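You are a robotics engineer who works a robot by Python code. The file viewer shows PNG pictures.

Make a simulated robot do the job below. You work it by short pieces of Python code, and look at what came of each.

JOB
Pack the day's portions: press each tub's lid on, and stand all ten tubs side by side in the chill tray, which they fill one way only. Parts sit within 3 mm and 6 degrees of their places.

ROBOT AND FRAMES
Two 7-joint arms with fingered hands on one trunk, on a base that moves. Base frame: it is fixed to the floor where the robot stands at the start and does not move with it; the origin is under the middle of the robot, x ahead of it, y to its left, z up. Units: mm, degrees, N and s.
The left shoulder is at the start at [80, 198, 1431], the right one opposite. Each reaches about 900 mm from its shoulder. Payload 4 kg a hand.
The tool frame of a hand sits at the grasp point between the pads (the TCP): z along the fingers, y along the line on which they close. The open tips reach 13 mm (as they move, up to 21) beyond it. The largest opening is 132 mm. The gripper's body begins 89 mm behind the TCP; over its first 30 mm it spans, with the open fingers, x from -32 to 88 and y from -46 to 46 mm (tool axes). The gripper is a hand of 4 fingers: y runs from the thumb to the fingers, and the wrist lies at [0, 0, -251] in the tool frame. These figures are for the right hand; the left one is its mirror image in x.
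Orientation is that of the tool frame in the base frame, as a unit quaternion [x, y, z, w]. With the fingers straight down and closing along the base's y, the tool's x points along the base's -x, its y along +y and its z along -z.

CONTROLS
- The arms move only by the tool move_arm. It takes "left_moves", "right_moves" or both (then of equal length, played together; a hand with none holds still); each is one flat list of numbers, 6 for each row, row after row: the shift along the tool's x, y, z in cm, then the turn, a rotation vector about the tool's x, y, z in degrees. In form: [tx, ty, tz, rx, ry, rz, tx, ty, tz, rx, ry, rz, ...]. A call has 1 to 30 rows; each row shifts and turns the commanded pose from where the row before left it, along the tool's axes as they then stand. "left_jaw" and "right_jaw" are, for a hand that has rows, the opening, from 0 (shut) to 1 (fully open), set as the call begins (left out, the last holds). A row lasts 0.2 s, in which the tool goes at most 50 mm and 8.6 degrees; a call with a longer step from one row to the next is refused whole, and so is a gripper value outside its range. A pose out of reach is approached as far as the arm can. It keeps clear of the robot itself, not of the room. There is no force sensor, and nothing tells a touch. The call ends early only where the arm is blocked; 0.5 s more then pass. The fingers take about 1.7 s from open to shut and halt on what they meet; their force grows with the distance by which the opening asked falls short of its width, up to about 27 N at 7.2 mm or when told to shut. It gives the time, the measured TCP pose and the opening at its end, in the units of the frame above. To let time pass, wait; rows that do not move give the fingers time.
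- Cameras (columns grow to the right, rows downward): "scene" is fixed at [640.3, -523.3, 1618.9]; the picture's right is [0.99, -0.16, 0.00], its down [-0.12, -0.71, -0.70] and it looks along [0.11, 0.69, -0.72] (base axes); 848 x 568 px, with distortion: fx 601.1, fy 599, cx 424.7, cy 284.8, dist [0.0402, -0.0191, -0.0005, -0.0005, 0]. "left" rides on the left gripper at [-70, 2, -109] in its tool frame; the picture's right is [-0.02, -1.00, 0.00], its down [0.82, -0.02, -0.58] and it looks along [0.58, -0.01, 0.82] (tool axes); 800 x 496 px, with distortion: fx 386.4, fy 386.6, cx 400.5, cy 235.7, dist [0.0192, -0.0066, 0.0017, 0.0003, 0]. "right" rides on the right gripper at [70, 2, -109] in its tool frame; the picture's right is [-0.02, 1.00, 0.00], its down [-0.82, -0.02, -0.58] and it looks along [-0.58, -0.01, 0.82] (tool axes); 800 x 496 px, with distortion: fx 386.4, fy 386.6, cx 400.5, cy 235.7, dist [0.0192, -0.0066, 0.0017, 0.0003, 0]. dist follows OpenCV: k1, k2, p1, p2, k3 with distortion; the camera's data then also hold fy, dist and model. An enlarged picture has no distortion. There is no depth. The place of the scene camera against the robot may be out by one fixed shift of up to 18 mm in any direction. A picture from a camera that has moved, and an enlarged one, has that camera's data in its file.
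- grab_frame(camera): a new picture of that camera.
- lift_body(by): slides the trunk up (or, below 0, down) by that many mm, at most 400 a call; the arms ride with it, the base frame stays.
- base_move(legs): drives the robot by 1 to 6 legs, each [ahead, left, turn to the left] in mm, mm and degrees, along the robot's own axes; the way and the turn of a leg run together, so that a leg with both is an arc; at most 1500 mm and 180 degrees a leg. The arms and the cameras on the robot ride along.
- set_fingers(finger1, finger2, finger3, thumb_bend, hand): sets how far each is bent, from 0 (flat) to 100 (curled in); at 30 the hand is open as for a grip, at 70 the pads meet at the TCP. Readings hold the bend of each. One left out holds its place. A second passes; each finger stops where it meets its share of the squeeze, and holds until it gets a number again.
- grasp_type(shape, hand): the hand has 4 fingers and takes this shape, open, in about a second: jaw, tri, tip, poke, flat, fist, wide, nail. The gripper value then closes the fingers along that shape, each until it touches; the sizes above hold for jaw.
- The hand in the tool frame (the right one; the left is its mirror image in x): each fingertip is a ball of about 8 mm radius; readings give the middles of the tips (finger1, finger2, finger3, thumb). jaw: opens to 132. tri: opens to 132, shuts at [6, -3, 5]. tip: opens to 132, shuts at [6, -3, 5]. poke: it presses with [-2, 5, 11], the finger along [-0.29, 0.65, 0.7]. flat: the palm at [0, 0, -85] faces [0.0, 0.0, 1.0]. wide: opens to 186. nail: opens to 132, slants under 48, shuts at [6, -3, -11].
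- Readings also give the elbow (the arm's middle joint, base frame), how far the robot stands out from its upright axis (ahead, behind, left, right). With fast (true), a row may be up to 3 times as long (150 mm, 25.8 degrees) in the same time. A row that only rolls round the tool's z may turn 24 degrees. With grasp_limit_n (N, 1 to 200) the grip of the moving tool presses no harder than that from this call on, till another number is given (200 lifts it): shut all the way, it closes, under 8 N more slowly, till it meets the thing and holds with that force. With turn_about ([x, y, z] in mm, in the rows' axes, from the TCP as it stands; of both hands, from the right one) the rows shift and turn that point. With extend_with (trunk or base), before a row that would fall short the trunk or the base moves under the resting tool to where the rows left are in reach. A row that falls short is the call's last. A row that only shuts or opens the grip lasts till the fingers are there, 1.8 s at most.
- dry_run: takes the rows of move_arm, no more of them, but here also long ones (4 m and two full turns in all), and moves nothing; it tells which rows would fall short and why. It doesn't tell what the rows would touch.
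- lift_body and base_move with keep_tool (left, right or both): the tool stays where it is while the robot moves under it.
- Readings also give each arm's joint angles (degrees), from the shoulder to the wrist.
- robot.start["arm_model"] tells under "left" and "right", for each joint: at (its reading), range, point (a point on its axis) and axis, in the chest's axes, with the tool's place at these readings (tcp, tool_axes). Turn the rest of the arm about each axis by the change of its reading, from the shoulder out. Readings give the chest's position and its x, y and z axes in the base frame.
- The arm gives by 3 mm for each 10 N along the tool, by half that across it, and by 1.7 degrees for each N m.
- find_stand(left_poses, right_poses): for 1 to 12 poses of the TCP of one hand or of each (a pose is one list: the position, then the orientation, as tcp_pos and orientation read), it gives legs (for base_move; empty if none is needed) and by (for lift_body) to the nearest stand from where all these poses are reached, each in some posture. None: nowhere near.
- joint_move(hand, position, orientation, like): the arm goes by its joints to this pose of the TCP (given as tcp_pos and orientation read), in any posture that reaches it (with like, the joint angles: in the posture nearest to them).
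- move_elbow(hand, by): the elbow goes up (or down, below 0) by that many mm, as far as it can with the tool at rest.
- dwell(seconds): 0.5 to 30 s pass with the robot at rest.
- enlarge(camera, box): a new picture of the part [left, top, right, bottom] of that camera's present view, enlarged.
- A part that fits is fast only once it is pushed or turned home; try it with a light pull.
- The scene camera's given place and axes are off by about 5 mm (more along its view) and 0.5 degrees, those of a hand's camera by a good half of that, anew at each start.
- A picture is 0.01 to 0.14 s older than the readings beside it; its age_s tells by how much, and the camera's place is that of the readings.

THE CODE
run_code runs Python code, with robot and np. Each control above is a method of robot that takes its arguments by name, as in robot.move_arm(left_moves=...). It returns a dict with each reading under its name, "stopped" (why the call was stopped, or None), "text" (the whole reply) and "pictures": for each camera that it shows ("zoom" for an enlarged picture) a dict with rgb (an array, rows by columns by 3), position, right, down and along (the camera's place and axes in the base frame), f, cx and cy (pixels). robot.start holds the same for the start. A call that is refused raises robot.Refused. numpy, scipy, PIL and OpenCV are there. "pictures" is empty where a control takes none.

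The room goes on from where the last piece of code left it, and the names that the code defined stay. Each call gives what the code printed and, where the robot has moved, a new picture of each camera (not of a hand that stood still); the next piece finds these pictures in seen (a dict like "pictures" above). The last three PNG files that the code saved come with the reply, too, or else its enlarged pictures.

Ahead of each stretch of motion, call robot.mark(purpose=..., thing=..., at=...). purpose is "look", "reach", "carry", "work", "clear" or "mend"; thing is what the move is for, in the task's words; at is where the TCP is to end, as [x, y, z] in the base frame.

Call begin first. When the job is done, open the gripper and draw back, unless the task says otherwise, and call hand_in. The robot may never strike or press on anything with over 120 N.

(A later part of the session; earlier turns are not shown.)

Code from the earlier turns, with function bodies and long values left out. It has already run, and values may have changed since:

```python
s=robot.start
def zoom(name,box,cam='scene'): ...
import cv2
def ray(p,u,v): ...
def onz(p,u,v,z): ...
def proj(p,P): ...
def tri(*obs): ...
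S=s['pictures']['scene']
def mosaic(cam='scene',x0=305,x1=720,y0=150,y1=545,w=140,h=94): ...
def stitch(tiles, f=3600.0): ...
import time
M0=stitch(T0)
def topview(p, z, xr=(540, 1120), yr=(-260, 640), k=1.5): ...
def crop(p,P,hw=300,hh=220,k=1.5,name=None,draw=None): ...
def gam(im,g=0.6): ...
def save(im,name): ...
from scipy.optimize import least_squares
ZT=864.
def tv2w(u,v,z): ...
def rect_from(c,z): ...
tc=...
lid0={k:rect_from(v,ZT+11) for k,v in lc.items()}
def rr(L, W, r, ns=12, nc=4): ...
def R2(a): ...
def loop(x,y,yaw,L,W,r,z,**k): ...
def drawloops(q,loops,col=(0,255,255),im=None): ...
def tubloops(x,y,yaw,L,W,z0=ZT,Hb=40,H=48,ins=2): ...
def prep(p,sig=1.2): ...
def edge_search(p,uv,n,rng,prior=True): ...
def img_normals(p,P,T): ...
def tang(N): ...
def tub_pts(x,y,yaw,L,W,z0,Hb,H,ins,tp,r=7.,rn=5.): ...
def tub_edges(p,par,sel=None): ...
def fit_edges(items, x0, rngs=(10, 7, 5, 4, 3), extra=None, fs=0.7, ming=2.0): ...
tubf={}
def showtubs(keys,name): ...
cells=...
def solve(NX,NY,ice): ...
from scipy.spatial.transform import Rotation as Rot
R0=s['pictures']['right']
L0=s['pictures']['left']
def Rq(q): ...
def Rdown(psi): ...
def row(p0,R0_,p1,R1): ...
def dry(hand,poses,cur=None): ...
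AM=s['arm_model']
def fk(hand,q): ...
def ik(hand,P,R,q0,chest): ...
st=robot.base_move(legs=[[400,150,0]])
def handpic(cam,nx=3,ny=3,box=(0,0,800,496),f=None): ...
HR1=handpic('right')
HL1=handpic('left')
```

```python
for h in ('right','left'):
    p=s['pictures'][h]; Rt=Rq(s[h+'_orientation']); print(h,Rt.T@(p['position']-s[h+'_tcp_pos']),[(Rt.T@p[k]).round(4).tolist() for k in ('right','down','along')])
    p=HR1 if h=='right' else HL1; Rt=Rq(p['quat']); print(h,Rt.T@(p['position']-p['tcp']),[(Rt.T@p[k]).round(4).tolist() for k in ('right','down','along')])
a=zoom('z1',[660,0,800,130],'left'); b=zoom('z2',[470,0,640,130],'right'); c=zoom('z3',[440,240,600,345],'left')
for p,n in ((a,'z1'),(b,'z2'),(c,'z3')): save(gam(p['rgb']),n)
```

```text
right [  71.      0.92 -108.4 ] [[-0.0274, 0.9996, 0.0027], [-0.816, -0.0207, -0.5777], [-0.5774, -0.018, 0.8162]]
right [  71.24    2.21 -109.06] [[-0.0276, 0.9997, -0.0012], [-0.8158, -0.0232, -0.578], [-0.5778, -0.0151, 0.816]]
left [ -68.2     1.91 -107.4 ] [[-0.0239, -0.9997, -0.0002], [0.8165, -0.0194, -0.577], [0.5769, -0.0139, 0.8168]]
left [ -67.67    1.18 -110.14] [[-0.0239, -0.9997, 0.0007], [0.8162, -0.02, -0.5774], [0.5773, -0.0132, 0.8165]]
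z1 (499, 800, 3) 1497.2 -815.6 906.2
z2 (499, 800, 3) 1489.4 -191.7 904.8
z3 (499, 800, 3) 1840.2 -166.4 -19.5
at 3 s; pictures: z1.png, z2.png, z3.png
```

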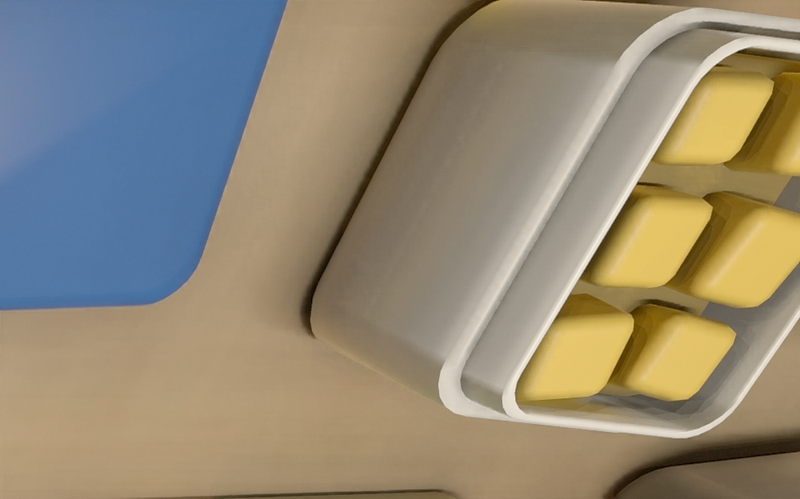

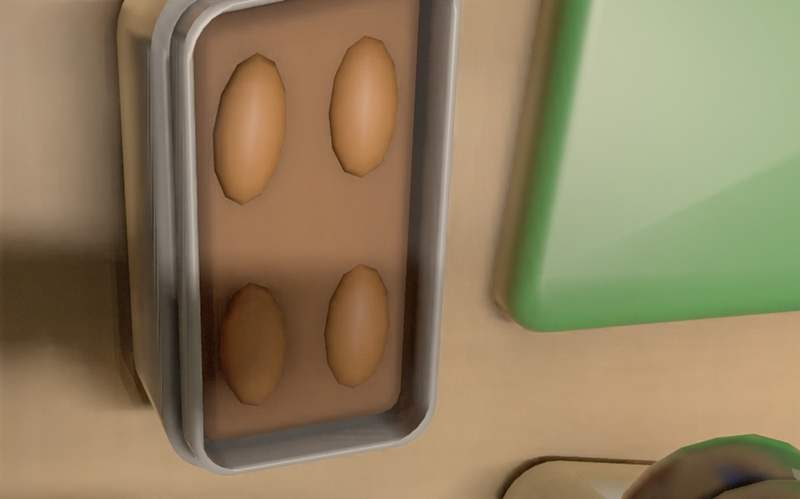

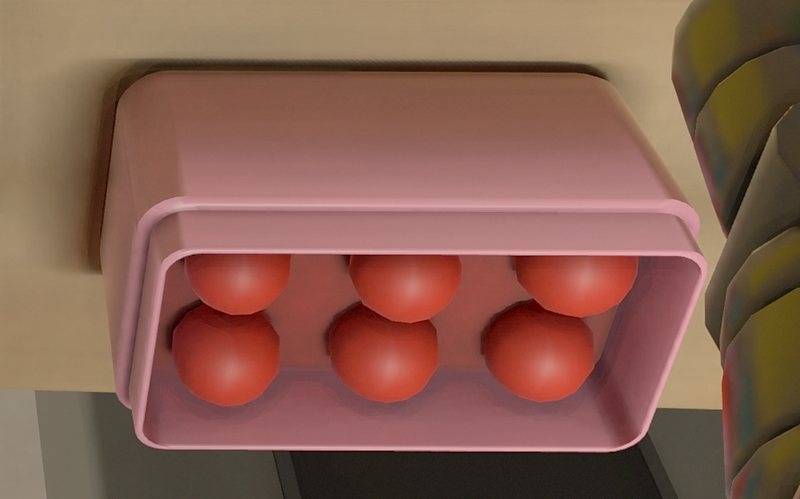

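```python
print(HL1['position'],np.linalg.norm(HL1['position']-HR1['position']),np.linalg.norm(L0['position']-R0['position']))
SH=dict(u=12.,gap=2.,Hb=35.,H=42.,ins=2.2,r=6.,rn=4.5,tp=0.5,hl=10.5,rl=6.,re=3.,lg=0.)
def dims(k,sh=None):
    sh=sh or SH; a,b=cells[k]; return a*sh['u']-sh['gap'], b*sh['u']-sh['gap']
from functools import lru_cache
NS,NC=9,3
def _tmpl(ns=NS,nc=NC):
    # point = a*(L/2-r,W/2-r) + r*N
    A=[];N=[]
    for i in range(4):
        an=i*np.pi/2; n=np.array([np.cos(an),np.sin(an)]).round(); t=np.array([-n[1],n[0]])
        for s_ in np.linspace(-.96,.96,ns): A.append(n+t*s_); N.append(n)
        for b in np.linspace(0,np.pi/2,nc+2)[1:-1]: A.append(n+t); N.append(n*np.cos(b)+t*np.sin(b))
    return np.array(A),np.array(N)
TA,TN=_tmpl(); TN3=np.c_[TN,np.zeros(len(TN))]; TT3=tang(TN3); ISC=np.abs(TN).min(1)>0.1
def lp(L,W,r,z):
    P=TA*[L/2-r,W/2-r]+TN*r; return np.c_[P,np.zeros(len(P))+z]
def Rz(a): return Rot.from_euler('z',a,degrees=True).as_matrix()
def local_edges(kind,k,o,sh,sel=None):
    # o: camera position in the object's frame; returns points, tangents, weights, sel
    L,W=dims(k,sh); out=[]
    def fc(P): d=o-P; d/=np.linalg.norm(d,axis=1)[:,None]; return (d*TN3).sum(1),d[:,2]
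    def sil(z0):
        P=lp(L+sh['lg'],W+sh['lg'],sh['rl'],z0+sh['hl']/2); f,dz=fc(P); re=sh['re']
        a=np.arctan2(-f,dz); up=a>0
        P=P+TN3*(re*(np.cos(a)-1))[:,None]
        P[:,2]=z0+np.where(up,sh['hl']-re,re)+re*np.sin(a)
        return P,f,dz
    if kind in('tub','closed'):
        B=lp(L,W,sh['r'],sh['Hb']); C=lp(L-2*sh['tp'],W-2*sh['tp'],sh['r'],0.)
        if kind=='tub':
            A=lp(L-2*sh['ins'],W-2*sh['ins'],sh['rn'],sh['H'])
            out=[(A,np.where(fc(A)[0]<0,1.,0.6)),(B,(fc(B)[0]>-0.15)*0.8),(C,(fc(C)[0]>0.15)*0.5)]
        else:
            P,f,dz=sil(sh['Hb']); out=[(P,np.where(f<0,1.,0.0)),(C,(fc(C)[0]>0.15)*0.5),(B,(fc(B)[0]>0.3)*0.4)]
    else:
        P,f,dz=sil(0.); out=[(P,np.where(f<0,1.,0.6))]
    P=np.vstack([a for a,_ in out]); T=np.vstack([TT3]*len(out)); w=np.concatenate([b*np.where(ISC,.6,1) for _,b in out])
    if kind in('tub','closed'):
        # vertical silhouettes of the body
        ex=[];tx=[]
        for sx,sy in((1,1),(1,-1),(-1,1),(-1,-1)):
            c=np.array([sx*(L/2-sh['r']),sy*(W/2-sh['r'])]); d=o[:2]-c; d/=np.linalg.norm(d); n=np.array([-d[1],d[0]])
            if n@[sx,sy]<0: n=-n
            ok=n[0]*sx>=0 and n[1]*sy>=0
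            for zf in(.2,.4,.6,.8):
                ex.append([*(c+n*sh['r']-np.array([sx,sy])*sh['tp']*(1-zf)),zf*sh['Hb']]); tx.append(0.8*ok)
        P=np.vstack([P,ex]); T=np.vstack([T,np.tile([0,0,1.],(16,1))]); w=np.r_[w,tx]
    return P,T,w
def obj_edges(kind,k,pos,R,campos,sh):
    P,T,w=local_edges(kind,k,R.T@(np.array(campos)-pos),sh)
    return P@R.T+pos,T@R.T,w
def boxhit(o,P,pos,R,half,zlo,zhi):
    a=R.T@(o-pos); d=(P-o)@R; lo=np.array([-half[0],-half[1],zlo]); hi=np.array([half[0],half[1],zhi])
    with np.errstate(divide='ignore',invalid='ignore'):
        t1=(lo-a)/d; t2=(hi-a)/d
    tn=np.minimum(t1,t2).max(1); tf=np.maximum(t1,t2).min(1)
    return (tn<tf)&(tn<0.995)&(tf>0)
def objbox(kind,k,sh=SH):
    L,W=dims(k,sh); return (L/2+.7,W/2+.7),0,{'tub':sh['H'],'lid':sh['hl'],'closed':sh['Hb']+sh['hl']}[kind]+.7
def seg_hit(o,P,a,b,r):
    out=np.zeros(len(P),bool); d=P-o; n=np.linalg.norm(d,axis=1); d=d/n[:,None]
    for t in np.linspace(0,1,14):
        c=a+(b-a)*t-o; s_=d@c; rr_=r[0]+(r[1]-r[0])*t
        out|=((c@c-s_**2)<rr_**2)&(s_<n+rr_*.5)&(s_>0)
    return out
def finger_hit(o,P,tcp,Rt,tips):
    out=np.zeros(len(P),bool)
    for t in tips:
        base=np.array([np.sign(t[0])*18 if abs(t[0])>9 else t[0],np.sign(t[1])*max(36,abs(t[1])*.62),-85]); mid=np.array([t[0],np.sign(t[1])*max(abs(t[1])*0.95,(abs(t[1])+46)/2),-35])
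        out|=seg_hit(o,P,tcp+Rt@t,tcp+Rt@mid,(10.5,14))|seg_hit(o,P,tcp+Rt@mid,tcp+Rt@base,(14,17))
    return out
def camadj(p,v):
    # v: shift (base axes, mm), turn (base axes, deg)
    q=dict(p); D=Rot.from_rotvec(np.radians(v[3:6])).as_matrix()
    q['position']=np.array(p['position'])+v[:3]
    for k in('right','down','along'): q[k]=D@p[k]
    return q
def ortho(p):
    A=np.array([p['right'],p['down'],p['along']]); U,_,Vt=np.linalg.svd(A); A=U@Vt
    p['right'],p['down'],p['along']=A; return p
for p in(M0,HR1,HL1): ortho(p); prep(p,1.5)
OB={}
for k in cells:
    v=tubf[k] if k not in('teal',) else rect_from(tc[k],ZT+41)
    v=rect_from(tc[k],ZT+42); OB['tub',k]=np.array(v[:3]); 
    if k not in ('teal','gray','red','orange'): OB['tub',k]=tubf[k][:3].copy()
    OB['lid',k]=np.array(lid0[k][:3])
OB['lid','white'][2]=-66; OB['lid','blue'][:2]=[802,269]
def show(p,objs,name=None,k=1.,sh=None,g=0.6):
    im=gam(p['rgb'],g).copy()
    for kind,kk,pos,R in objs:
        P,T,w=obj_edges(kind,kk,pos,R,p['position'],sh or SH); m=(w>0)&((P-p['position'])@p['along']>20)
        if not m.any(): continue
        for (u,v) in proj(p,P[m]):
            if abs(u)<1e4 and abs(v)<1e4: cv2.circle(im,(int(u*16),int(v*16)),int(16*1.3/min(k,1)),(0,255,255),-1,cv2.LINE_AA,4)
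    if k!=1: im=cv2.resize(im,None,fx=k,fy=k,interpolation=cv2.INTER_AREA)
    if name: save(im,name)
    return im
def allobjs(OB,zt): return [(kind,k,np.array([v[0],v[1],zt]),Rz(v[2])) for (kind,k),v in OB.items()]
show(HR1,allobjs(OB,ZT),'p1',.6); show(HL1,allobjs(OB,ZT),'p2',.6)
```

```text
[ 850.4  384.  1095.6] 339.6253229663536 342.47097687249357
at 3 s; pictures: p1.png, p2.png
```

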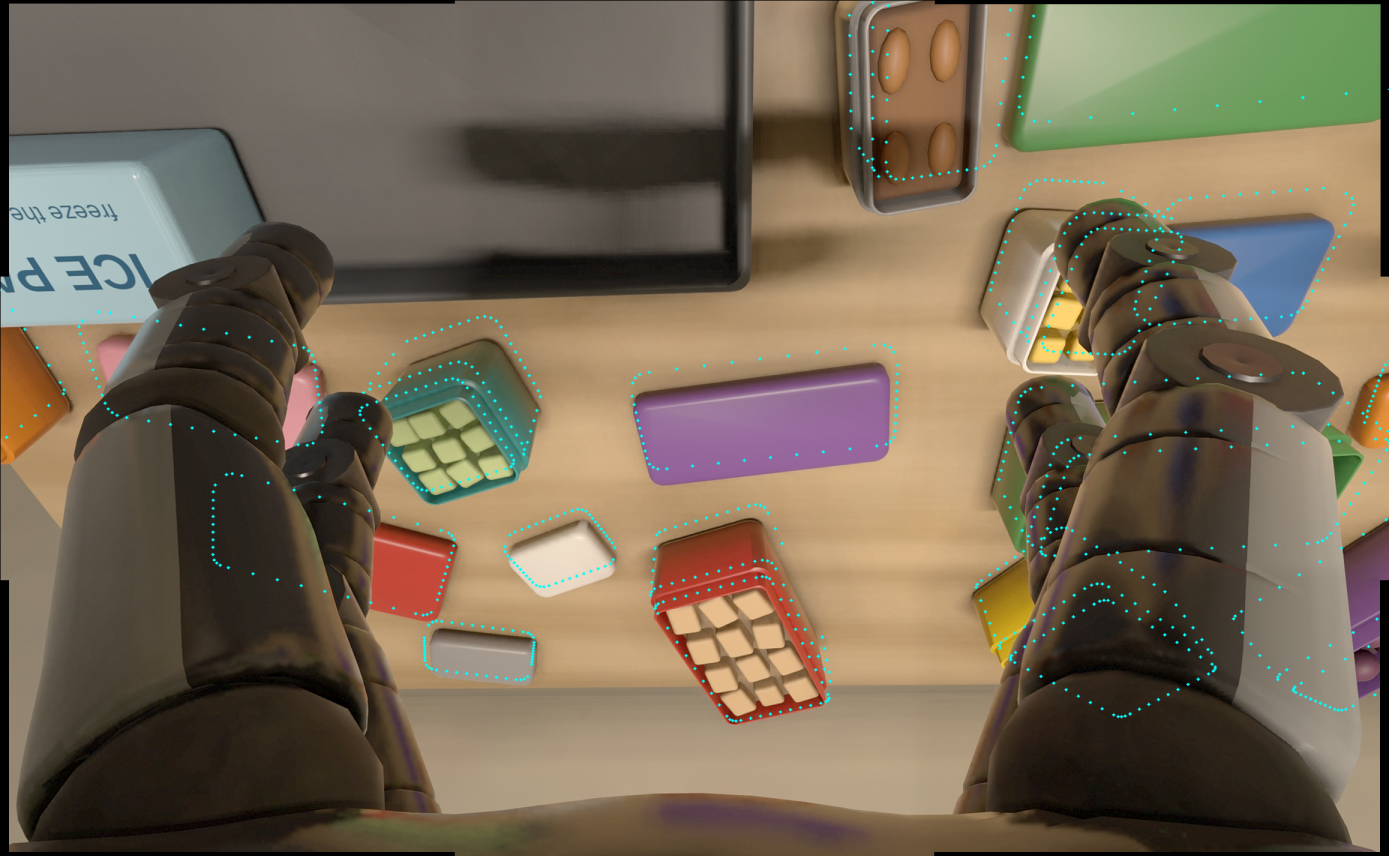

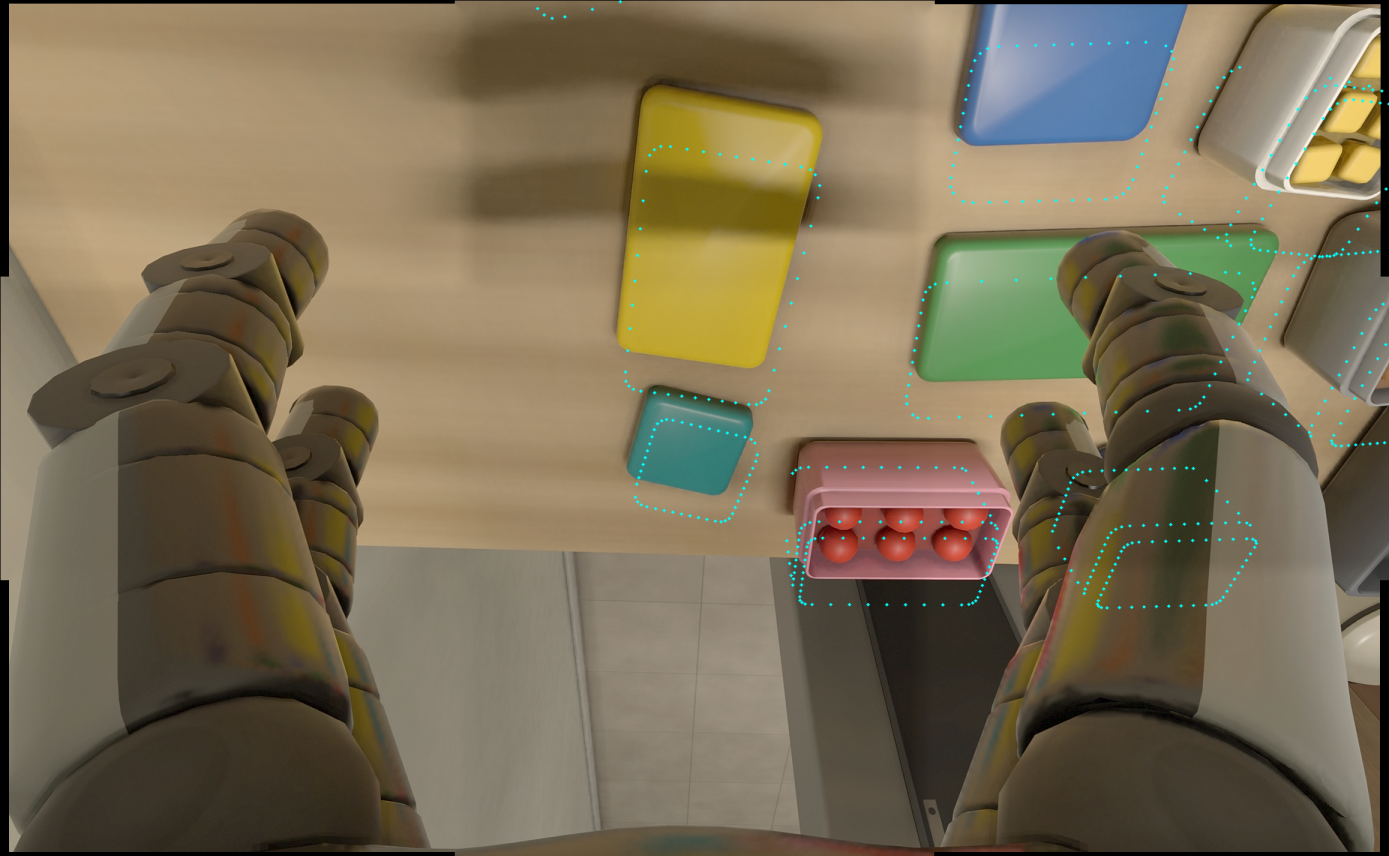

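```python
def observe(p,objs,sh,rng,occl=None,ming=1.5):
    # objs: list of (kind,k,pos,R); returns per object (idx,target,normal,weight)
    o=np.array(p['position']); H_,W_=p['rgb'].shape[:2]; out=[]
    for i,(kind,k,pos,R) in enumerate(objs):
        P,T,w=obj_edges(kind,k,pos,R,o,sh); idx=np.where((w>0)&((P-o)@p['along']>25))[0]
        if len(idx):
            uv=proj(p,P[idx]); m=rng+16; idx=idx[(uv[:,0]>m)&(uv[:,0]<W_-m)&(uv[:,1]>m)&(uv[:,1]<H_-m)]
        if len(idx):
            vis=np.ones(len(idx),bool)
            for (kd2,k2,pos2,R2_) in list(objs)+list(occl or []):
                if (kd2,k2)==(kind,k): continue
                vis&=~boxhit(o,P[idx],pos2,R2_,*objbox(kd2,k2,sh))
            for b in p.get('boxes',[]): vis&=~boxhit(o,P[idx],*b)
            for hnd in p.get('hands',[]): vis&=~finger_hit(o,P[idx],*hnd)
            idx=idx[vis]
        if len(idx) and 'polys' in p:
            uv=proj(p,P[idx]); idx=idx[[all(cv2.pointPolygonTest(np.array(pl,np.float32),(float(a),float(b)),False)<0 for pl in p['polys']) for a,b in uv]]
        if len(idx)<3: out.append(None); continue
        uv,n=img_normals(p,P[idx],T[idx]); t,g=edge_search(p,uv,n,rng)
        out.append((idx,uv+n*t[:,None],n,w[idx]*np.clip(g/5,0,1)*(g>ming)))
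    return out
def resid(p,objs,sh,obs):
    r=[np.zeros(0)]
    for (kind,k,pos,R),ob in zip(objs,obs):
        if ob is None: continue
        idx,tg,n,w=ob; P=obj_edges(kind,k,pos,R,p['position'],sh)[0][idx]
        r.append(((proj(p,P)-tg)*n).sum(1)*w)
    return np.concatenate(r)
def fit_generic(model,x0,prior=None,rngs=(12,8,5,4),verbose=False,fs=0.8):
    # model(x)-> list of (picture, objs, sh, occluders)
    x=np.array(x0,float)
    for rng in rngs:
        obs=[observe(p,objs,sh,rng,oc) for p,objs,sh,oc in model(x)]
        c=max(fs,rng/4)
        for it in range(3):
            def rs(x): return np.concatenate([resid(p,objs,sh,ob) for (p,objs,sh,oc),ob in zip(model(x),obs)])
            r=rs(x); J=np.stack([(rs(x+np.eye(len(x))[i]*1e-3)-r)/1e-3 for i in range(len(x))],1) if it==0 else J
            w=1/(1+(r/c)**2); A=J.T@(J*w[:,None]); b=J.T@(r*w)
            if prior:
                rp=prior(x); Jp=np.stack([(prior(x+np.eye(len(x))[i]*1e-3)-rp)/1e-3 for i in range(len(x))],1); A=A+Jp.T@Jp; b=b+Jp.T@rp
            x=x-np.linalg.solve(A+1e-6*np.eye(len(x)),b)
        if verbose: print(rng,len(r),np.median(np.abs(r)).round(2),(np.abs(r)<1.5).mean().round(2))
    return x,np.sqrt(np.diag(np.linalg.inv(A+1e-6*np.eye(len(x))))),(len(r),float(np.median(np.abs(r)).round(2)) if len(r) else None,float((np.abs(r)<1.5).mean().round(2)) if len(r) else None)
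M0['boxes']=[(np.array([691,-31,ZT]),np.eye(3),(96,131),0,33)]
keys=list(OB)
# each part alone, with a free height (scale)
t0=time.time()
for key in keys:
    kind,k=key; oc=[o for o in allobjs(OB,ZT) if (o[0],o[1])!=key]; c=np.array(M0['position']); b=np.array([*OB[key][:2],ZT])
    def model(x):
        pos=np.array([b[0]+x[0],b[1]+x[1],ZT]); pos=c+(pos-c)*(c[2]-ZT-x[3])/(c[2]-ZT)
        return [(M0,[(kind,k,pos,Rz(OB[key][2]+x[2]))],SH,oc)]
    x,sd,e=fit_generic(model,[0,0,0,-8],prior=lambda x:np.array([(x[3]+8)/5]),rngs=(14,10,6,4))
    print(key,x,sd,e); OB[key]=OB[key]+x[:3]
print(time.time()-t0)
```

```text
('tub', 'pink') [ -0.01   0.04  -0.51 -12.23] [0.07 0.12 0.17 1.5 ] (104, 0.65, 0.81)
('lid', 'pink') [-0.06  0.13  0.95 10.49] [0.08 0.11 0.19 1.49] (48, 0.85, 0.88)
('tub', 'blue') [ -0.18   0.25   0.3  -13.15] [0.07 0.1  0.22 1.4 ] (104, 0.6, 0.88)
('lid', 'blue') [ 1.14  3.19  0.61 -2.24] [0.14 0.25 0.42 3.61] (29, 0.17, 0.93)
('tub', 'gray') [  1.08   0.47   1.79 -23.05] [0.06 0.11 0.33 1.43] (92, 0.32, 0.92)
('lid', 'gray') [ 1.01  0.07  1.92 16.28] [0.08 0.1  0.26 1.82] (48, 0.4, 0.98)
('tub', 'white') [-0.39  0.24 -0.22 -4.66] [0.08 0.11 0.38 1.64] (104, 0.43, 0.88)
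('lid', 'white') [ 1.54  0.36 -0.13 12.4 ] [0.1  0.11 0.44 2.15] (48, 0.56, 0.94)
('tub', 'green') [ 0.14  0.41 -0.   -9.29] [0.07 0.1  0.11 0.87] (104, 0.31, 0.98)
('lid', 'green') [ 0.22  0.53 -0.38  3.34] [0.09 0.21 0.16 1.8 ] (36, 0.26, 1.0)
('tub', 'purple') [ 0.48  0.75  0.03 -9.58] [0.09 0.13 0.22 0.99] (91, 0.51, 0.98)
('lid', 'purple') [1.41 0.72 0.66 7.57] [0.09 0.11 0.16 1.22] (48, 0.23, 1.0)
('tub', 'yellow') [  0.72   1.31  -0.1  -14.93] [0.08 0.1  0.14 1.06] (102, 0.46, 0.97)
('lid', 'yellow') [ 0.06  1.79 -0.89 -3.75] [0.08 0.18 0.24 1.15] (48, 0.46, 0.98)
('tub', 'red') [ 0.5   1.17  0.23 -8.75] [0.07 0.08 0.13 0.75] (104, 0.33, 0.96)
('lid', 'red') [ 1.05 -1.44  1.23 11.25] [0.08 0.08 0.14 0.95] (48, 0.28, 0.94)
('tub', 'teal') [  0.64   1.62   1.38 -14.09] [0.06 0.07 0.27 1.24] (104, 0.45, 0.92)
('lid', 'teal') [-0.73  2.83  0.08  4.89] [0.12 0.2  0.53 2.79] (36, 0.36, 1.0)
('tub', 'orange') [  0.67   0.51  -1.15 -19.63] [0.05 0.06 0.14 0.86] (94, 0.65, 0.76)
('lid', 'orange') [1.56 1.71 0.82 5.43] [0.13 0.24 0.35 2.89] (37, 0.43, 1.0)
0.3229386806488037
at 3 s; pictures: none, as the robot has not moved
```

```python
def addhand(p):
    p['hands']=[(p['tcp'],Rq(p['quat']),p['tips'])]; return p
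addhand(HR1); addhand(HL1)
shk=['gap','Hb','H','ins','r','rn','tp','hl','rl','re','lg']
# stage 1: scene only; world := scene frame with table at ZT, scene camera free in z and tilt
def unpackOB(x): return {key:x[3*i:3*i+3] for i,key in enumerate(keys)}
def mk_sh(v): d=dict(SH); d.update(zip(shk,v)); return d
n=3*len(keys)
def model(x):
    return [(camadj(M0,np.array([0,0,x[n],x[n+1],x[n+2],0])),allobjs(unpackOB(x),ZT),mk_sh(x[n+3:]),[])]
sh0=np.array([SH[k] for k in shk])
x0=np.r_[np.concatenate([OB[k] for k in keys]),0,0,0,sh0]
for it in range(3):
    x0,sd,e=fit_generic(model,x0,prior=lambda x:np.r_[x[n:n+3]/[15,.7,.7],(x[n+3:]-sh0)/1.5],rngs=(8,6,4))
print(e,x0[n:n+3],sd[n:n+3]); print({k:(round(a,2),round(b,2)) for k,a,b in zip(shk,x0[n+3:],sd[n+3:])})
OBs=unpackOB(x0); scv=np.array([0,0,x0[n],x0[n+1],x0[n+2],0]); SHs=mk_sh(x0[n+3:])
def score(p,objs,sh):
    s_=0
    for (kind,k,pos,R) in objs:
        P,T,w=obj_edges(kind,k,pos,R,p['position'],sh); m=(w>0); uv=proj(p,P[m]).astype(np.float32)
        s_+=(cv2.remap(p['_g'],uv[None,:,0],uv[None,:,1],cv2.INTER_LINEAR)[0]*w[m]).sum()
    return s_
def gradimg(p,sig=4):
    gx=cv2.Sobel(p['_im'],cv2.CV_32F,1,0); gy=cv2.Sobel(p['_im'],cv2.CV_32F,0,1)
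    p['_g']=cv2.GaussianBlur(np.minimum(np.sqrt((gx**2+gy**2).sum(2)),40),(0,0),sig)
hv={}
for nm,p,sel in(('R',HR1,[('lid','purple'),('lid','white'),('lid','gray'),('tub','red'),('tub','teal'),('tub','gray'),('lid','green')]),('L',HL1,[('lid','yellow'),('lid','teal'),('tub','pink'),('lid','blue'),('lid','green')])):
    gradimg(p); objs=allobjs({k:OBs[k] for k in sel},ZT); best=[]
    for dx in range(-24,-6,2):
        for dy in range(-10,11,2):
            for dz in range(-6,16,3):
                best.append((score(camadj(p,np.array([dx,dy,dz,0,0,0.])),objs,SHs),dx,dy,dz))
    best.sort(reverse=True); print(nm,best[:3])
    v,sd,e=fit_generic(lambda x:[(camadj(p,x),allobjs(OBs,ZT),SHs,[])],[*best[0][1:],0,0,0],rngs=(12,10,8,6,5,4)); print(v,sd,e); hv[nm]=v
show(camadj(HR1,hv['R']),allobjs(OBs,ZT),'p1',.6,SHs); show(camadj(HL1,hv['L']),allobjs(OBs,ZT),'p2',.6,SHs)
```

```text
(1431, 0.31, 0.94) [-2.    0.14 -0.08] [1.59 0.06 0.06]
{'gap': (np.float64(2.08), np.float64(0.11)), 'Hb': (np.float64(34.88), np.float64(0.17)), 'H': (np.float64(41.35), np.float64(0.16)), 'ins': (np.float64(2.82), np.float64(0.05)), 'r': (np.float64(7.56), np.float64(0.22)), 'rn': (np.float64(4.38), np.float64(0.2)), 'tp': (np.float64(0.57), np.float64(0.09)), 'hl': (np.float64(9.32), np.float64(0.71)), 'rl': (np.float64(6.46), np.float64(0.22)), 're': (np.float64(-0.05), np.float64(0.62)), 'lg': (np.float64(-0.22), np.float64(0.14))}
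R [(np.float64(9485.85001689911), -10, 4, 3), (np.float64(9436.147908706665), -8, 4, 3), (np.float64(9309.522973690033), -12, 4, 6)]
[-10.03   4.69   1.64  -0.03  -0.29  -0.16] [0.09 0.08 0.11 0.01 0.02 0.01] (594, 0.58, 0.84)
L [(np.float64(6112.354015197754), -16, 2, 0), (np.float64(5634.533451747894), -18, 2, -3), (np.float64(5619.837343444824), -18, 2, 0)]
[-18.1   -1.82   0.4    0.97  -0.28  -0.12] [0.25 0.37 0.19 0.08 0.05 0.04] (260, 0.68, 0.77)
at 3 s; pictures: p1.png, p2.png
```

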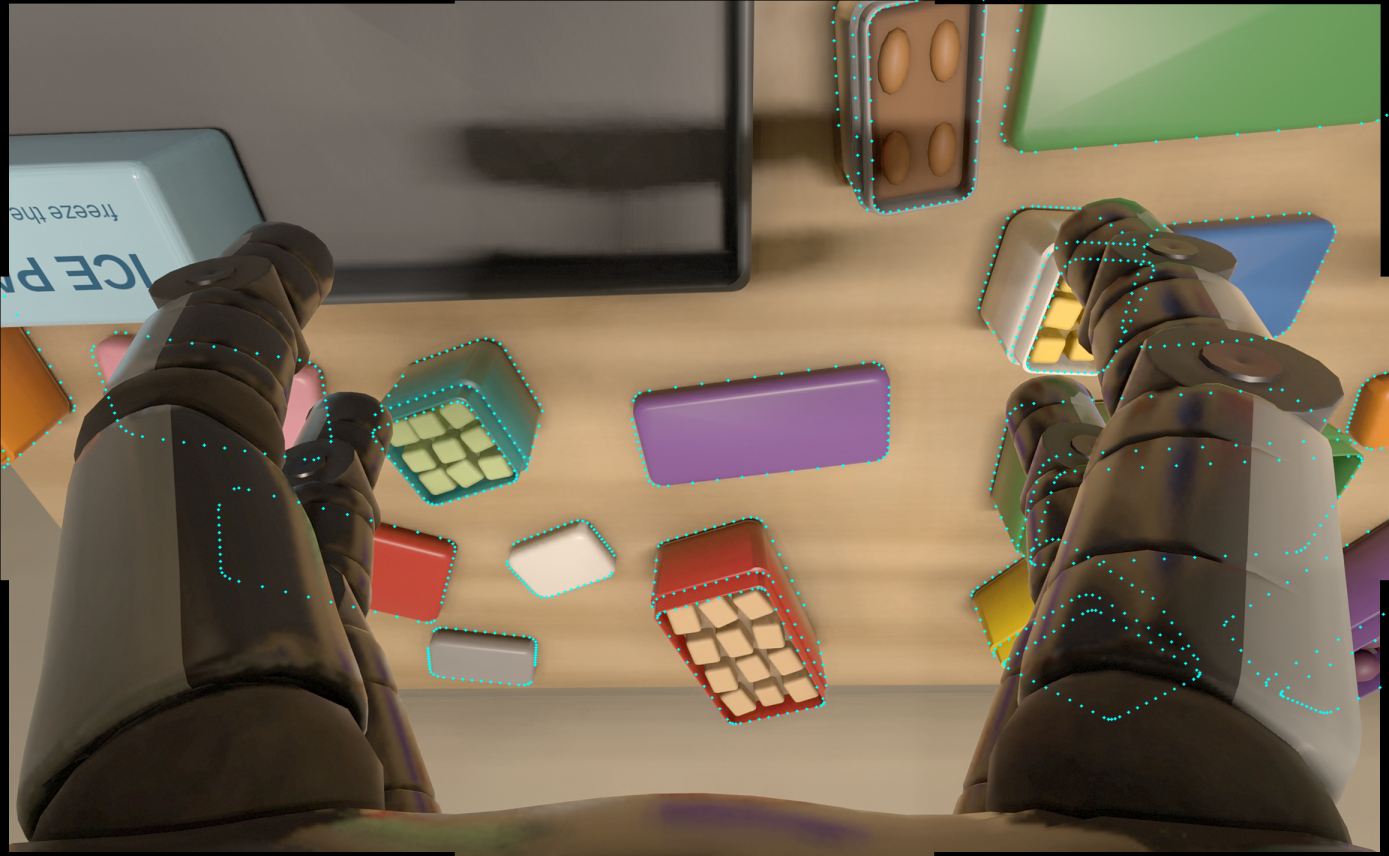

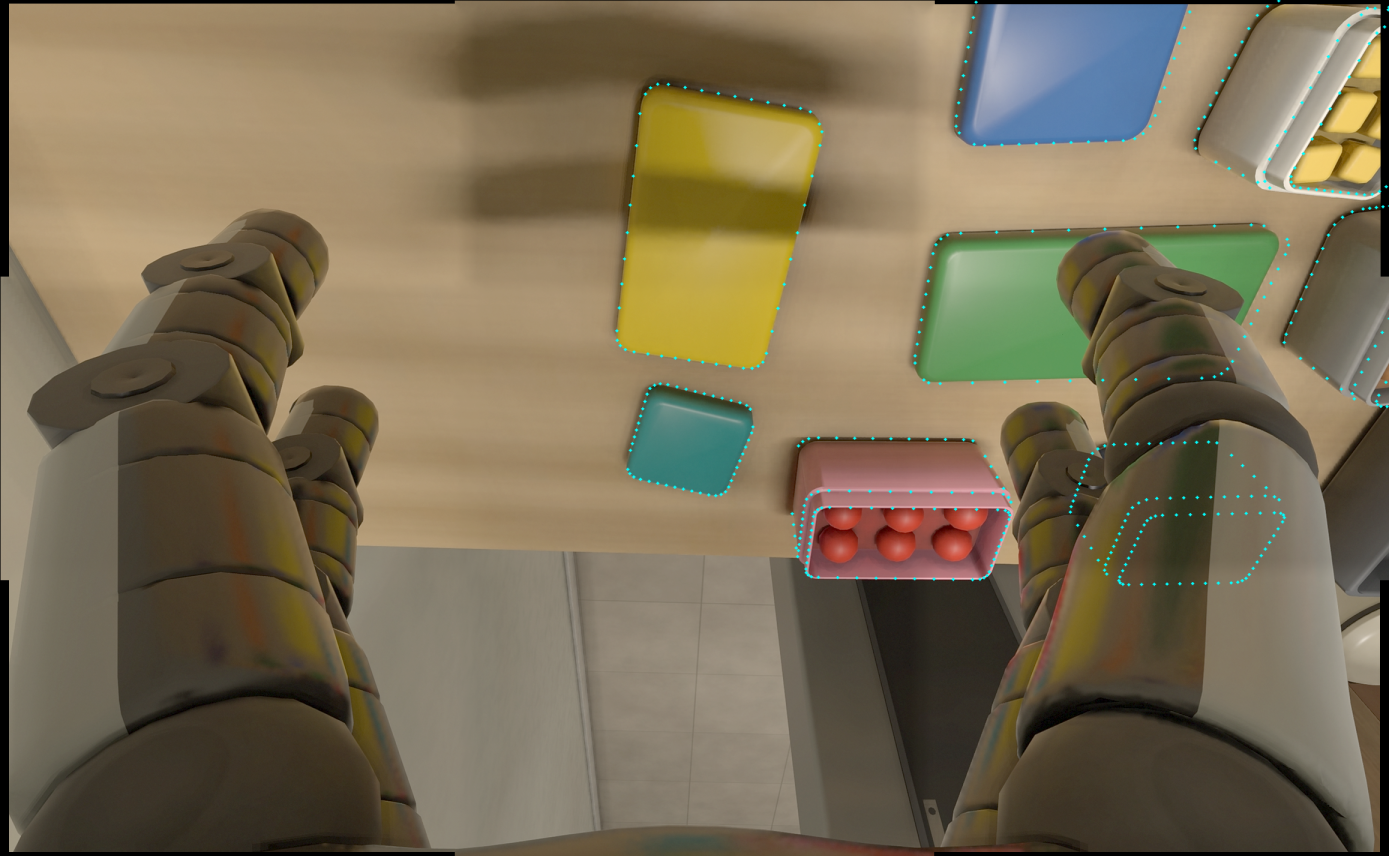

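```python
def model(x):
    ob=allobjs(unpackOB(x),ZT); sh=mk_sh(x[n+15:])
    return [(camadj(M0,np.array([0,0,x[n],x[n+1],x[n+2],0])),ob,sh,[]),(camadj(HR1,x[n+3:n+9]),ob,sh,[]),(camadj(HL1,x[n+9:n+15]),ob,sh,[])]
shi=np.array([SHs[k] for k in shk]); shi[shk.index('re')]=2.5; shi[shk.index('hl')]=11
x1=np.r_[x0[:n+3],hv['R'],hv['L'],shi]
for it in range(3):
    x1,sd,e=fit_generic(model,x1,prior=lambda x:np.r_[x[n:n+3]/[15,.7,.7],(x[n+15:]-sh0)/1.5],rngs=(8,6,4))
print(e,x1[n:n+15],sd[n:n+15]); print({k:(float(round(a,2)),float(round(b,2))) for k,a,b in zip(shk,x1[n+15:],sd[n+15:])})
m=model(x1)
def showcrop(p,objs,sh,P,hw,hh,k,g=.6):
    q=crop(p,P,hw,hh,k); return show(q,objs,None,1,sh,g)
OB1=unpackOB(x1)
ims=[showcrop(*m[0][:3],[*OB1['lid','purple'][:2],870],220,160,1.5),showcrop(*m[1][:3],[*OB1['lid','purple'][:2],870],220,160,1.5),showcrop(*m[0][:3],[*OB1['lid','white'][:2],870],110,80,3),showcrop(*m[2][:3],[*OB1['lid','teal'][:2],870],165,120,2)]
save(np.vstack([np.hstack(ims[:2]),np.hstack(ims[2:])]),'p1')
ims=[showcrop(*m[0][:3],[*OB1['tub','teal'][:2],885],220,160,1.5),showcrop(*m[1][:3],[*OB1['tub','teal'][:2],885],220,160,1.5),showcrop(*m[0][:3],[*OB1['tub','white'][:2],885],165,120,2),showcrop(*m[2][:3],[*OB1['tub','pink'][:2],885],220,160,1.5)]
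save(np.vstack([np.hstack(ims[:2]),np.hstack(ims[2:])]),'p2')
```

```text
(2299, 0.35, 0.93) [  0.22   0.1   -0.07  -9.76   5.34   2.66  -0.01  -0.19  -0.15 -17.1    3.34   0.62   0.22  -0.18   0.04] [0.88 0.03 0.03 0.35 0.59 0.27 0.02 0.03 0.02 0.57 0.98 0.36 0.1  0.09 0.06]
{'gap': (1.97, 0.09), 'Hb': (35.4, 0.13), 'H': (41.88, 0.12), 'ins': (2.77, 0.04), 'r': (7.0, 0.17), 'rn': (4.52, 0.16), 'tp': (0.96, 0.07), 'hl': (8.36, 0.23), 'rl': (6.34, 0.15), 're': (-0.65, 0.24), 'lg': (-0.27, 0.11)}
at 3 s; pictures: p1.png, p2.png
```

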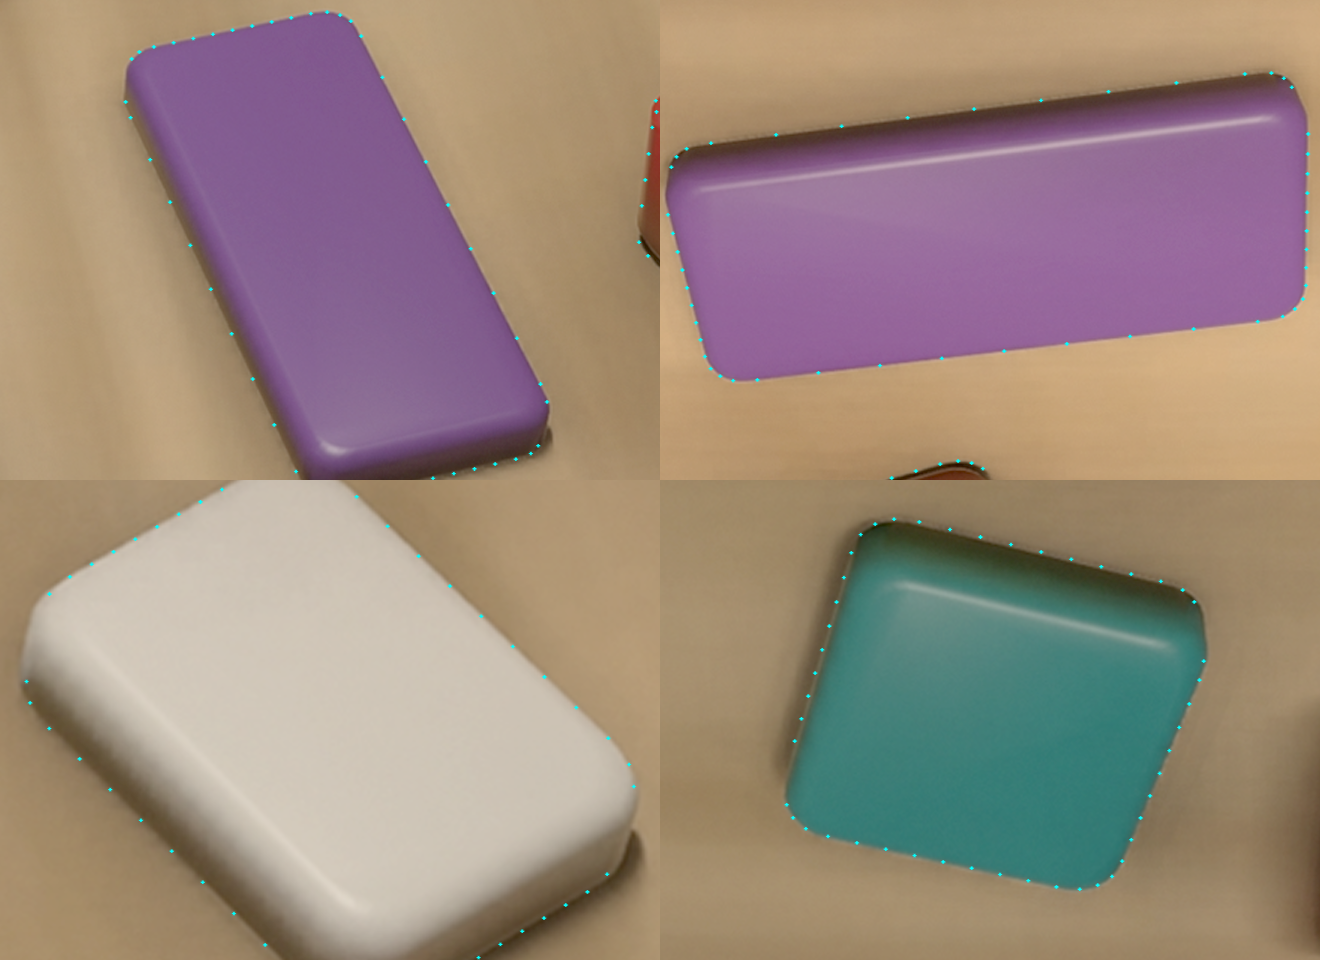

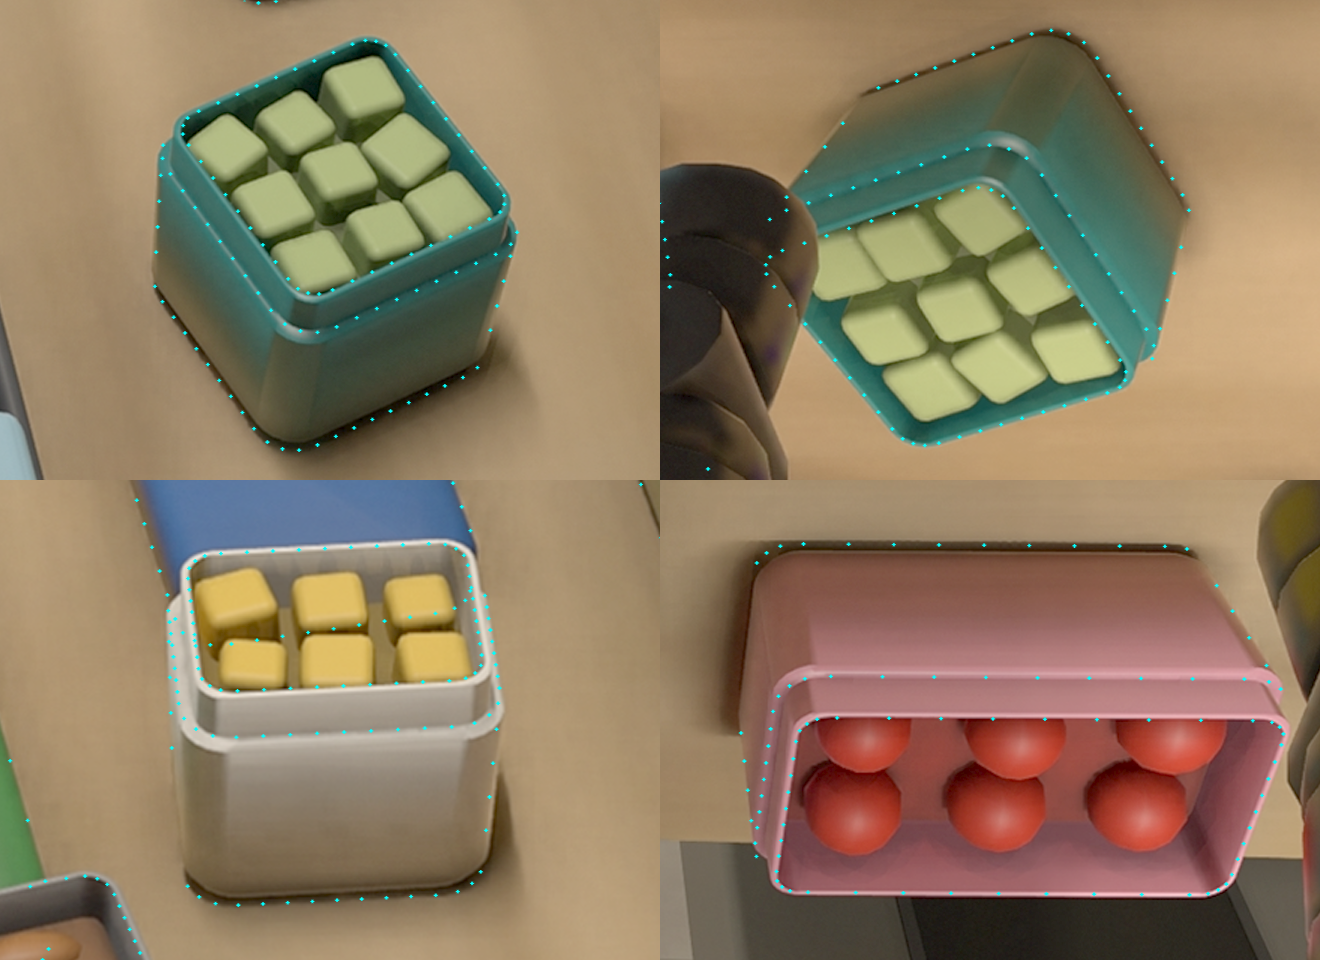

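```python
SH.update(tw=1.2,sb=0.7,ins=2.2,H=42,Hb=35,hl=9.5,re=1.2,r=7.,rl=6.5,tp=1.)
def local_edges(kind,k,o,sh,sel=None):
    L,W=dims(k,sh); out=[]
    def fc(P): d=o-P; d/=np.linalg.norm(d,axis=1)[:,None]; return (d*TN3).sum(1),d[:,2]
    def sil(z0,held=False):
        P=lp(L+sh['lg'],W+sh['lg'],sh['rl'],z0+sh['hl']/2); f,dz=fc(P); re=sh['re']
        a=np.arctan2(-f,dz); up=a>0
        P=P+TN3*np.where(up,re*(np.cos(a)-1),0 if held else sh['sb']*.5)[:,None]
        P[:,2]=z0+np.where(up,sh['hl']-re+re*np.sin(a),0)
        return P,f,dz
    if kind in('tub','closed'):
        B=lp(L,W,sh['r'],sh['Hb']); C=lp(L-2*sh['tp']+2*sh['sb'],W-2*sh['tp']+2*sh['sb'],sh['r'],0.); fB=fc(B)[0]
        if kind=='tub':
            i=sh['ins']; A=lp(L-2*i,W-2*i,sh['rn'],sh['H']); fA,dzA=fc(A); i2=i+sh['tw']
            Ai=lp(L-2*i2,W-2*i2,sh['rn']-sh['tw'],sh['H']); Cr=lp(L-2*i,W-2*i,sh['rn'],sh['Hb'])
            tn=-fA/np.maximum(dzA,1e-3)*(sh['H']-sh['Hb'])   # how far the rim reaches past its foot, as seen
            out=[(A,(tn>i+.6)*1.),(Ai,(fA>0.1)*.8),(Cr,(fA>0.3)*.6),(B,((tn<i-1.2)&(fB<-0.03))*0.6),(C,(fc(C)[0]>0.2)*0.25)]
        else:
            P,f,dz=sil(sh['Hb']+sh.get('up',0)); out=[(P,np.where(f<0,1.,0.0)),(C,(fc(C)[0]>0.2)*0.25),(B,(fB>0.3)*0.25)]
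    else:
        P,f,dz=sil(0.,kind=='held'); out=[(P,np.where(f<-0.02,1.,0.5 if kind=='lid' else .8)*(np.abs(f)>0.02))]
    P=np.vstack([a for a,_ in out]); T=np.vstack([TT3]*len(out)); w=np.concatenate([b*np.where(ISC,.6,1) for _,b in out])
    if kind in('tub','closed'):
        ex=[];tx=[]
        for sx,sy in((1,1),(1,-1),(-1,1),(-1,-1)):
            c=np.array([sx*(L/2-sh['r']),sy*(W/2-sh['r'])]); d=o[:2]-c; d/=np.linalg.norm(d); n_=np.array([-d[1],d[0]])
            if n_@[sx,sy]<0: n_=-n_
            ok=n_[0]*sx>=0 and n_[1]*sy>=0 and (abs(o[0])>L/2+10 or abs(o[1])>W/2+10)
            for zf in(.3,.5,.7,.9):
                ex.append([*(c+n_*sh['r']-np.array([sx,sy])*sh['tp']*(1-zf)),zf*sh['Hb']]); tx.append(0.6*ok)
        P=np.vstack([P,ex]); T=np.vstack([T,np.tile([0,0,1.],(16,1))]); w=np.r_[w,tx]
    return P,T,w
def objbox(kind,k,sh=SH):
    L,W=dims(k,sh); return (L/2+.7,W/2+.7),0,{'tub':sh['H'],'lid':sh['hl'],'held':sh['hl'],'closed':sh['Hb']+sh['hl']}[kind]+.7
shk=['gap','Hb','H','ins','r','rn','tp','hl','rl','re','lg','tw','sb']; sh0=np.array([SH[k] for k in shk])
x2=np.r_[x1[:n+15],sh0]
for it in range(3):
    x2,sd,e=fit_generic(model,x2,prior=lambda x:np.r_[x[n:n+3]/[15,.7,.7],(x[n+15:]-sh0)/.5],rngs=(6,5,4))
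print(e,x2[n:n+15],sd[n:n+15]); print({k:(float(round(a,2)),float(round(b,2))) for k,a,b in zip(shk,x2[n+15:],sd[n+15:])})
m=model(x2); OB1=unpackOB(x2)
for k in keys: print(k,OB1[k])
ims=[showcrop(*m[0][:3],[*OB1['tub','teal'][:2],885],220,160,1.5),showcrop(*m[1][:3],[*OB1['tub','teal'][:2],885],220,160,1.5),showcrop(*m[0][:3],[*OB1['tub','white'][:2],885],165,120,2),showcrop(*m[2][:3],[*OB1['tub','pink'][:2],885],220,160,1.5)]
save(np.vstack([np.hstack(ims[:2]),np.hstack(ims[2:])]),'p2')
```

```text
(1977, 0.24, 0.96) [ -2.06   0.23  -0.1   -8.91   6.13   3.51  -0.01  -0.02  -0.18 -16.17   4.05   0.56   0.25  -0.08  -0.02] [1.02 0.03 0.03 0.39 0.65 0.29 0.02 0.03 0.02 0.61 1.06 0.39 0.11 0.09 0.07]
{'gap': (1.78, 0.17), 'Hb': (33.22, 0.15), 'H': (41.24, 0.15), 'ins': (2.03, 0.1), 'r': (6.86, 0.27), 'rn': (5.4, 0.16), 'tp': (1.31, 0.12), 'hl': (9.77, 0.21), 'rl': (6.45, 0.15), 're': (1.36, 0.36), 'lg': (-0.29, 0.17), 'tw': (1.36, 0.1), 'sb': (0.24, 0.13)}
('tub', 'pink') [633.05 301.25 -89.19]
('lid', 'pink') [ 842.   -119.71   76.86]
('tub', 'blue') [633.8  182.54 -86.43]
('lid', 'blue') [804.68 276.66 -87.24]
('tub', 'gray') [732.29 144.3    7.97]
('lid', 'gray') [1024.75  -49.87   77.8 ]
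('tub', 'white') [797.55 207.22  -5.12]
('lid', 'white') [945.23   7.84 -66.1 ]
('tub', 'green') [886.56 272.54 -88.17]
('lid', 'green') [722.05 242.31 -87.33]
('tub', 'purple') [984.22 410.57 -30.44]
('lid', 'purple') [865.34 106.75 -83.37]
('tub', 'yellow') [992.26 272.36  52.58]
('lid', 'yellow') [745.87 383.32  -8.46]
('tub', 'red') [979.87  97.47  20.  ]
('lid', 'red') [ 940.58 -104.14   67.03]
('tub', 'teal') [845.79 -15.01  18.51]
('lid', 'teal') [655.18 390.38 -15.42]
('tub', 'orange') [ 809.18 -203.05   -2.63]
('lid', 'orange') [858.54 401.28 -75.43]
at 3 s; pictures: p2.png
```

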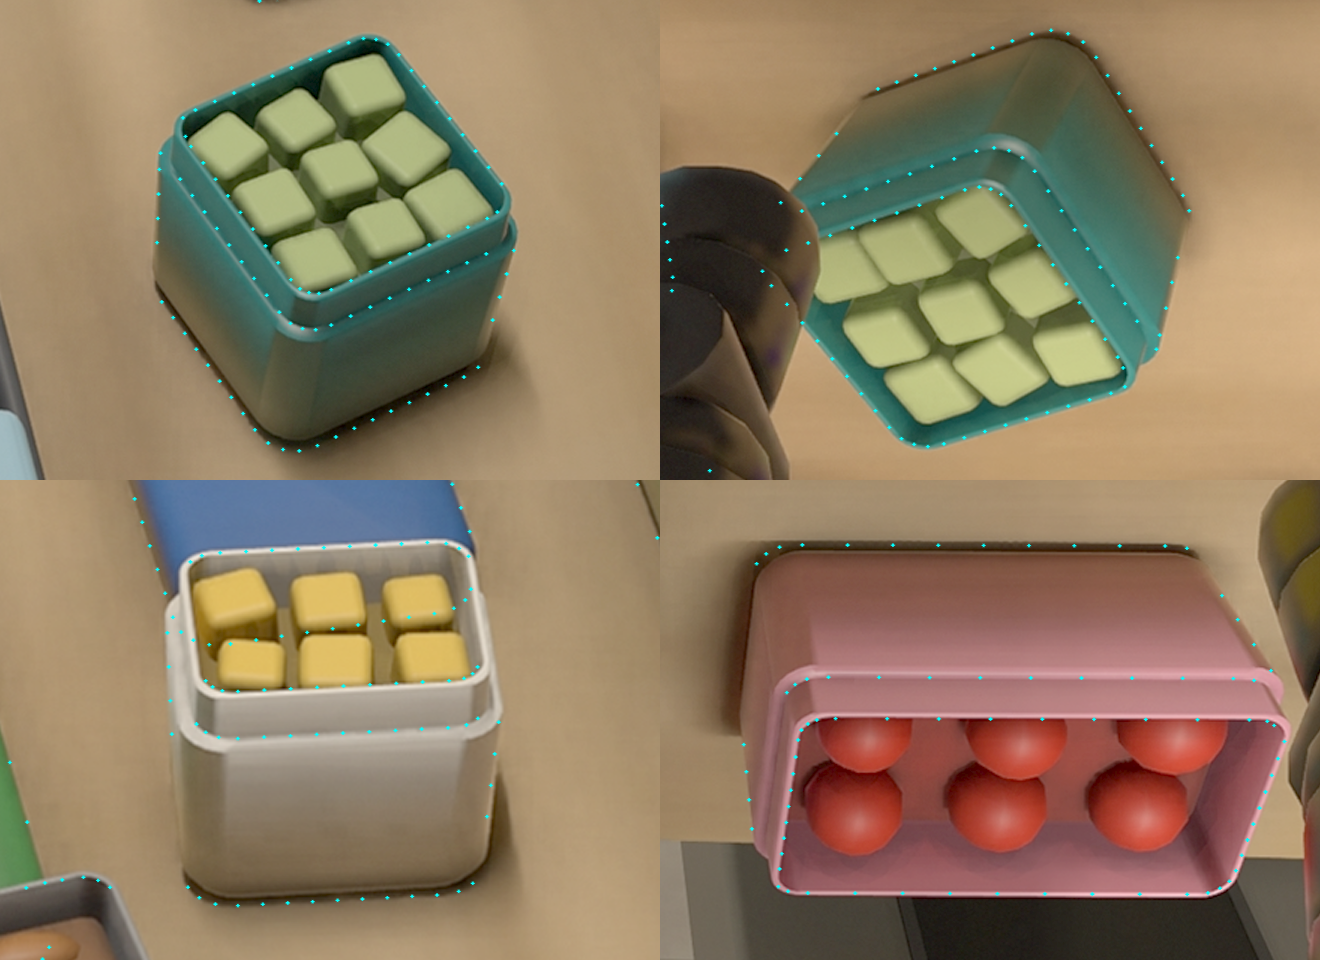

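```python
SH=mk_sh(x2[n+15:]); OB={k:v.copy() for k,v in OB1.items()}
SCV=np.array([0,0,x2[n],x2[n+1],x2[n+2],0])
def spic(P,half=(70,47),name=None):
    # sharp scene picture round the point P (my frame), with the calibrated camera
    S_=camadj(ortho(dict(S)),SCV); u,v=proj(S_,P)[0]
    box=[int(max(0,u-half[0])),int(max(0,v-half[1])),int(min(848,u+half[0])),int(min(568,v+half[1]))]
    p=robot.enlarge(camera='scene',box=box)['pictures']['zoom']; p=prep(camadj(ortho(p),SCV),1.3); return p
def ballcirc(p,c,r,nn=40):
    o=np.array(p['position']); d=c-o; D=np.linalg.norm(d); d/=D; a=np.cross(d,p['right']); a/=np.linalg.norm(a); b=np.cross(d,a)
    t=np.linspace(0,2*np.pi,nn,endpoint=False); rr_=r*np.sqrt(1-(r/D)**2)
    return c-d*r*r/D+rr_*(np.outer(np.cos(t),a)+np.outer(np.sin(t),b))
ims=[]
for p in (HR1,HL1):
    Rt=Rq(p['quat']); row_=[]
    for t in p['tips']:
        c=p['tcp']+Rt@t; q=crop(p,c,130,130,1.25); row_.append(drawloops(q,[ballcirc(q,c,8)]))
    ims.append(np.hstack(row_))
save(np.vstack(ims),'p1')
off=np.array([-12.5,5,2]); Rt=Rq(HR1['quat'])
c0=HR1['tcp']+Rt@np.array([0,-74,0])+off; q=spic(c0,(45,30))
save(drawloops(q,[ballcirc(q,HR1['tcp']+Rt@t+off,8) for t in HR1['tips']]),'p2')
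```

```text
at 3 s; pictures: p1.png, p2.png
```

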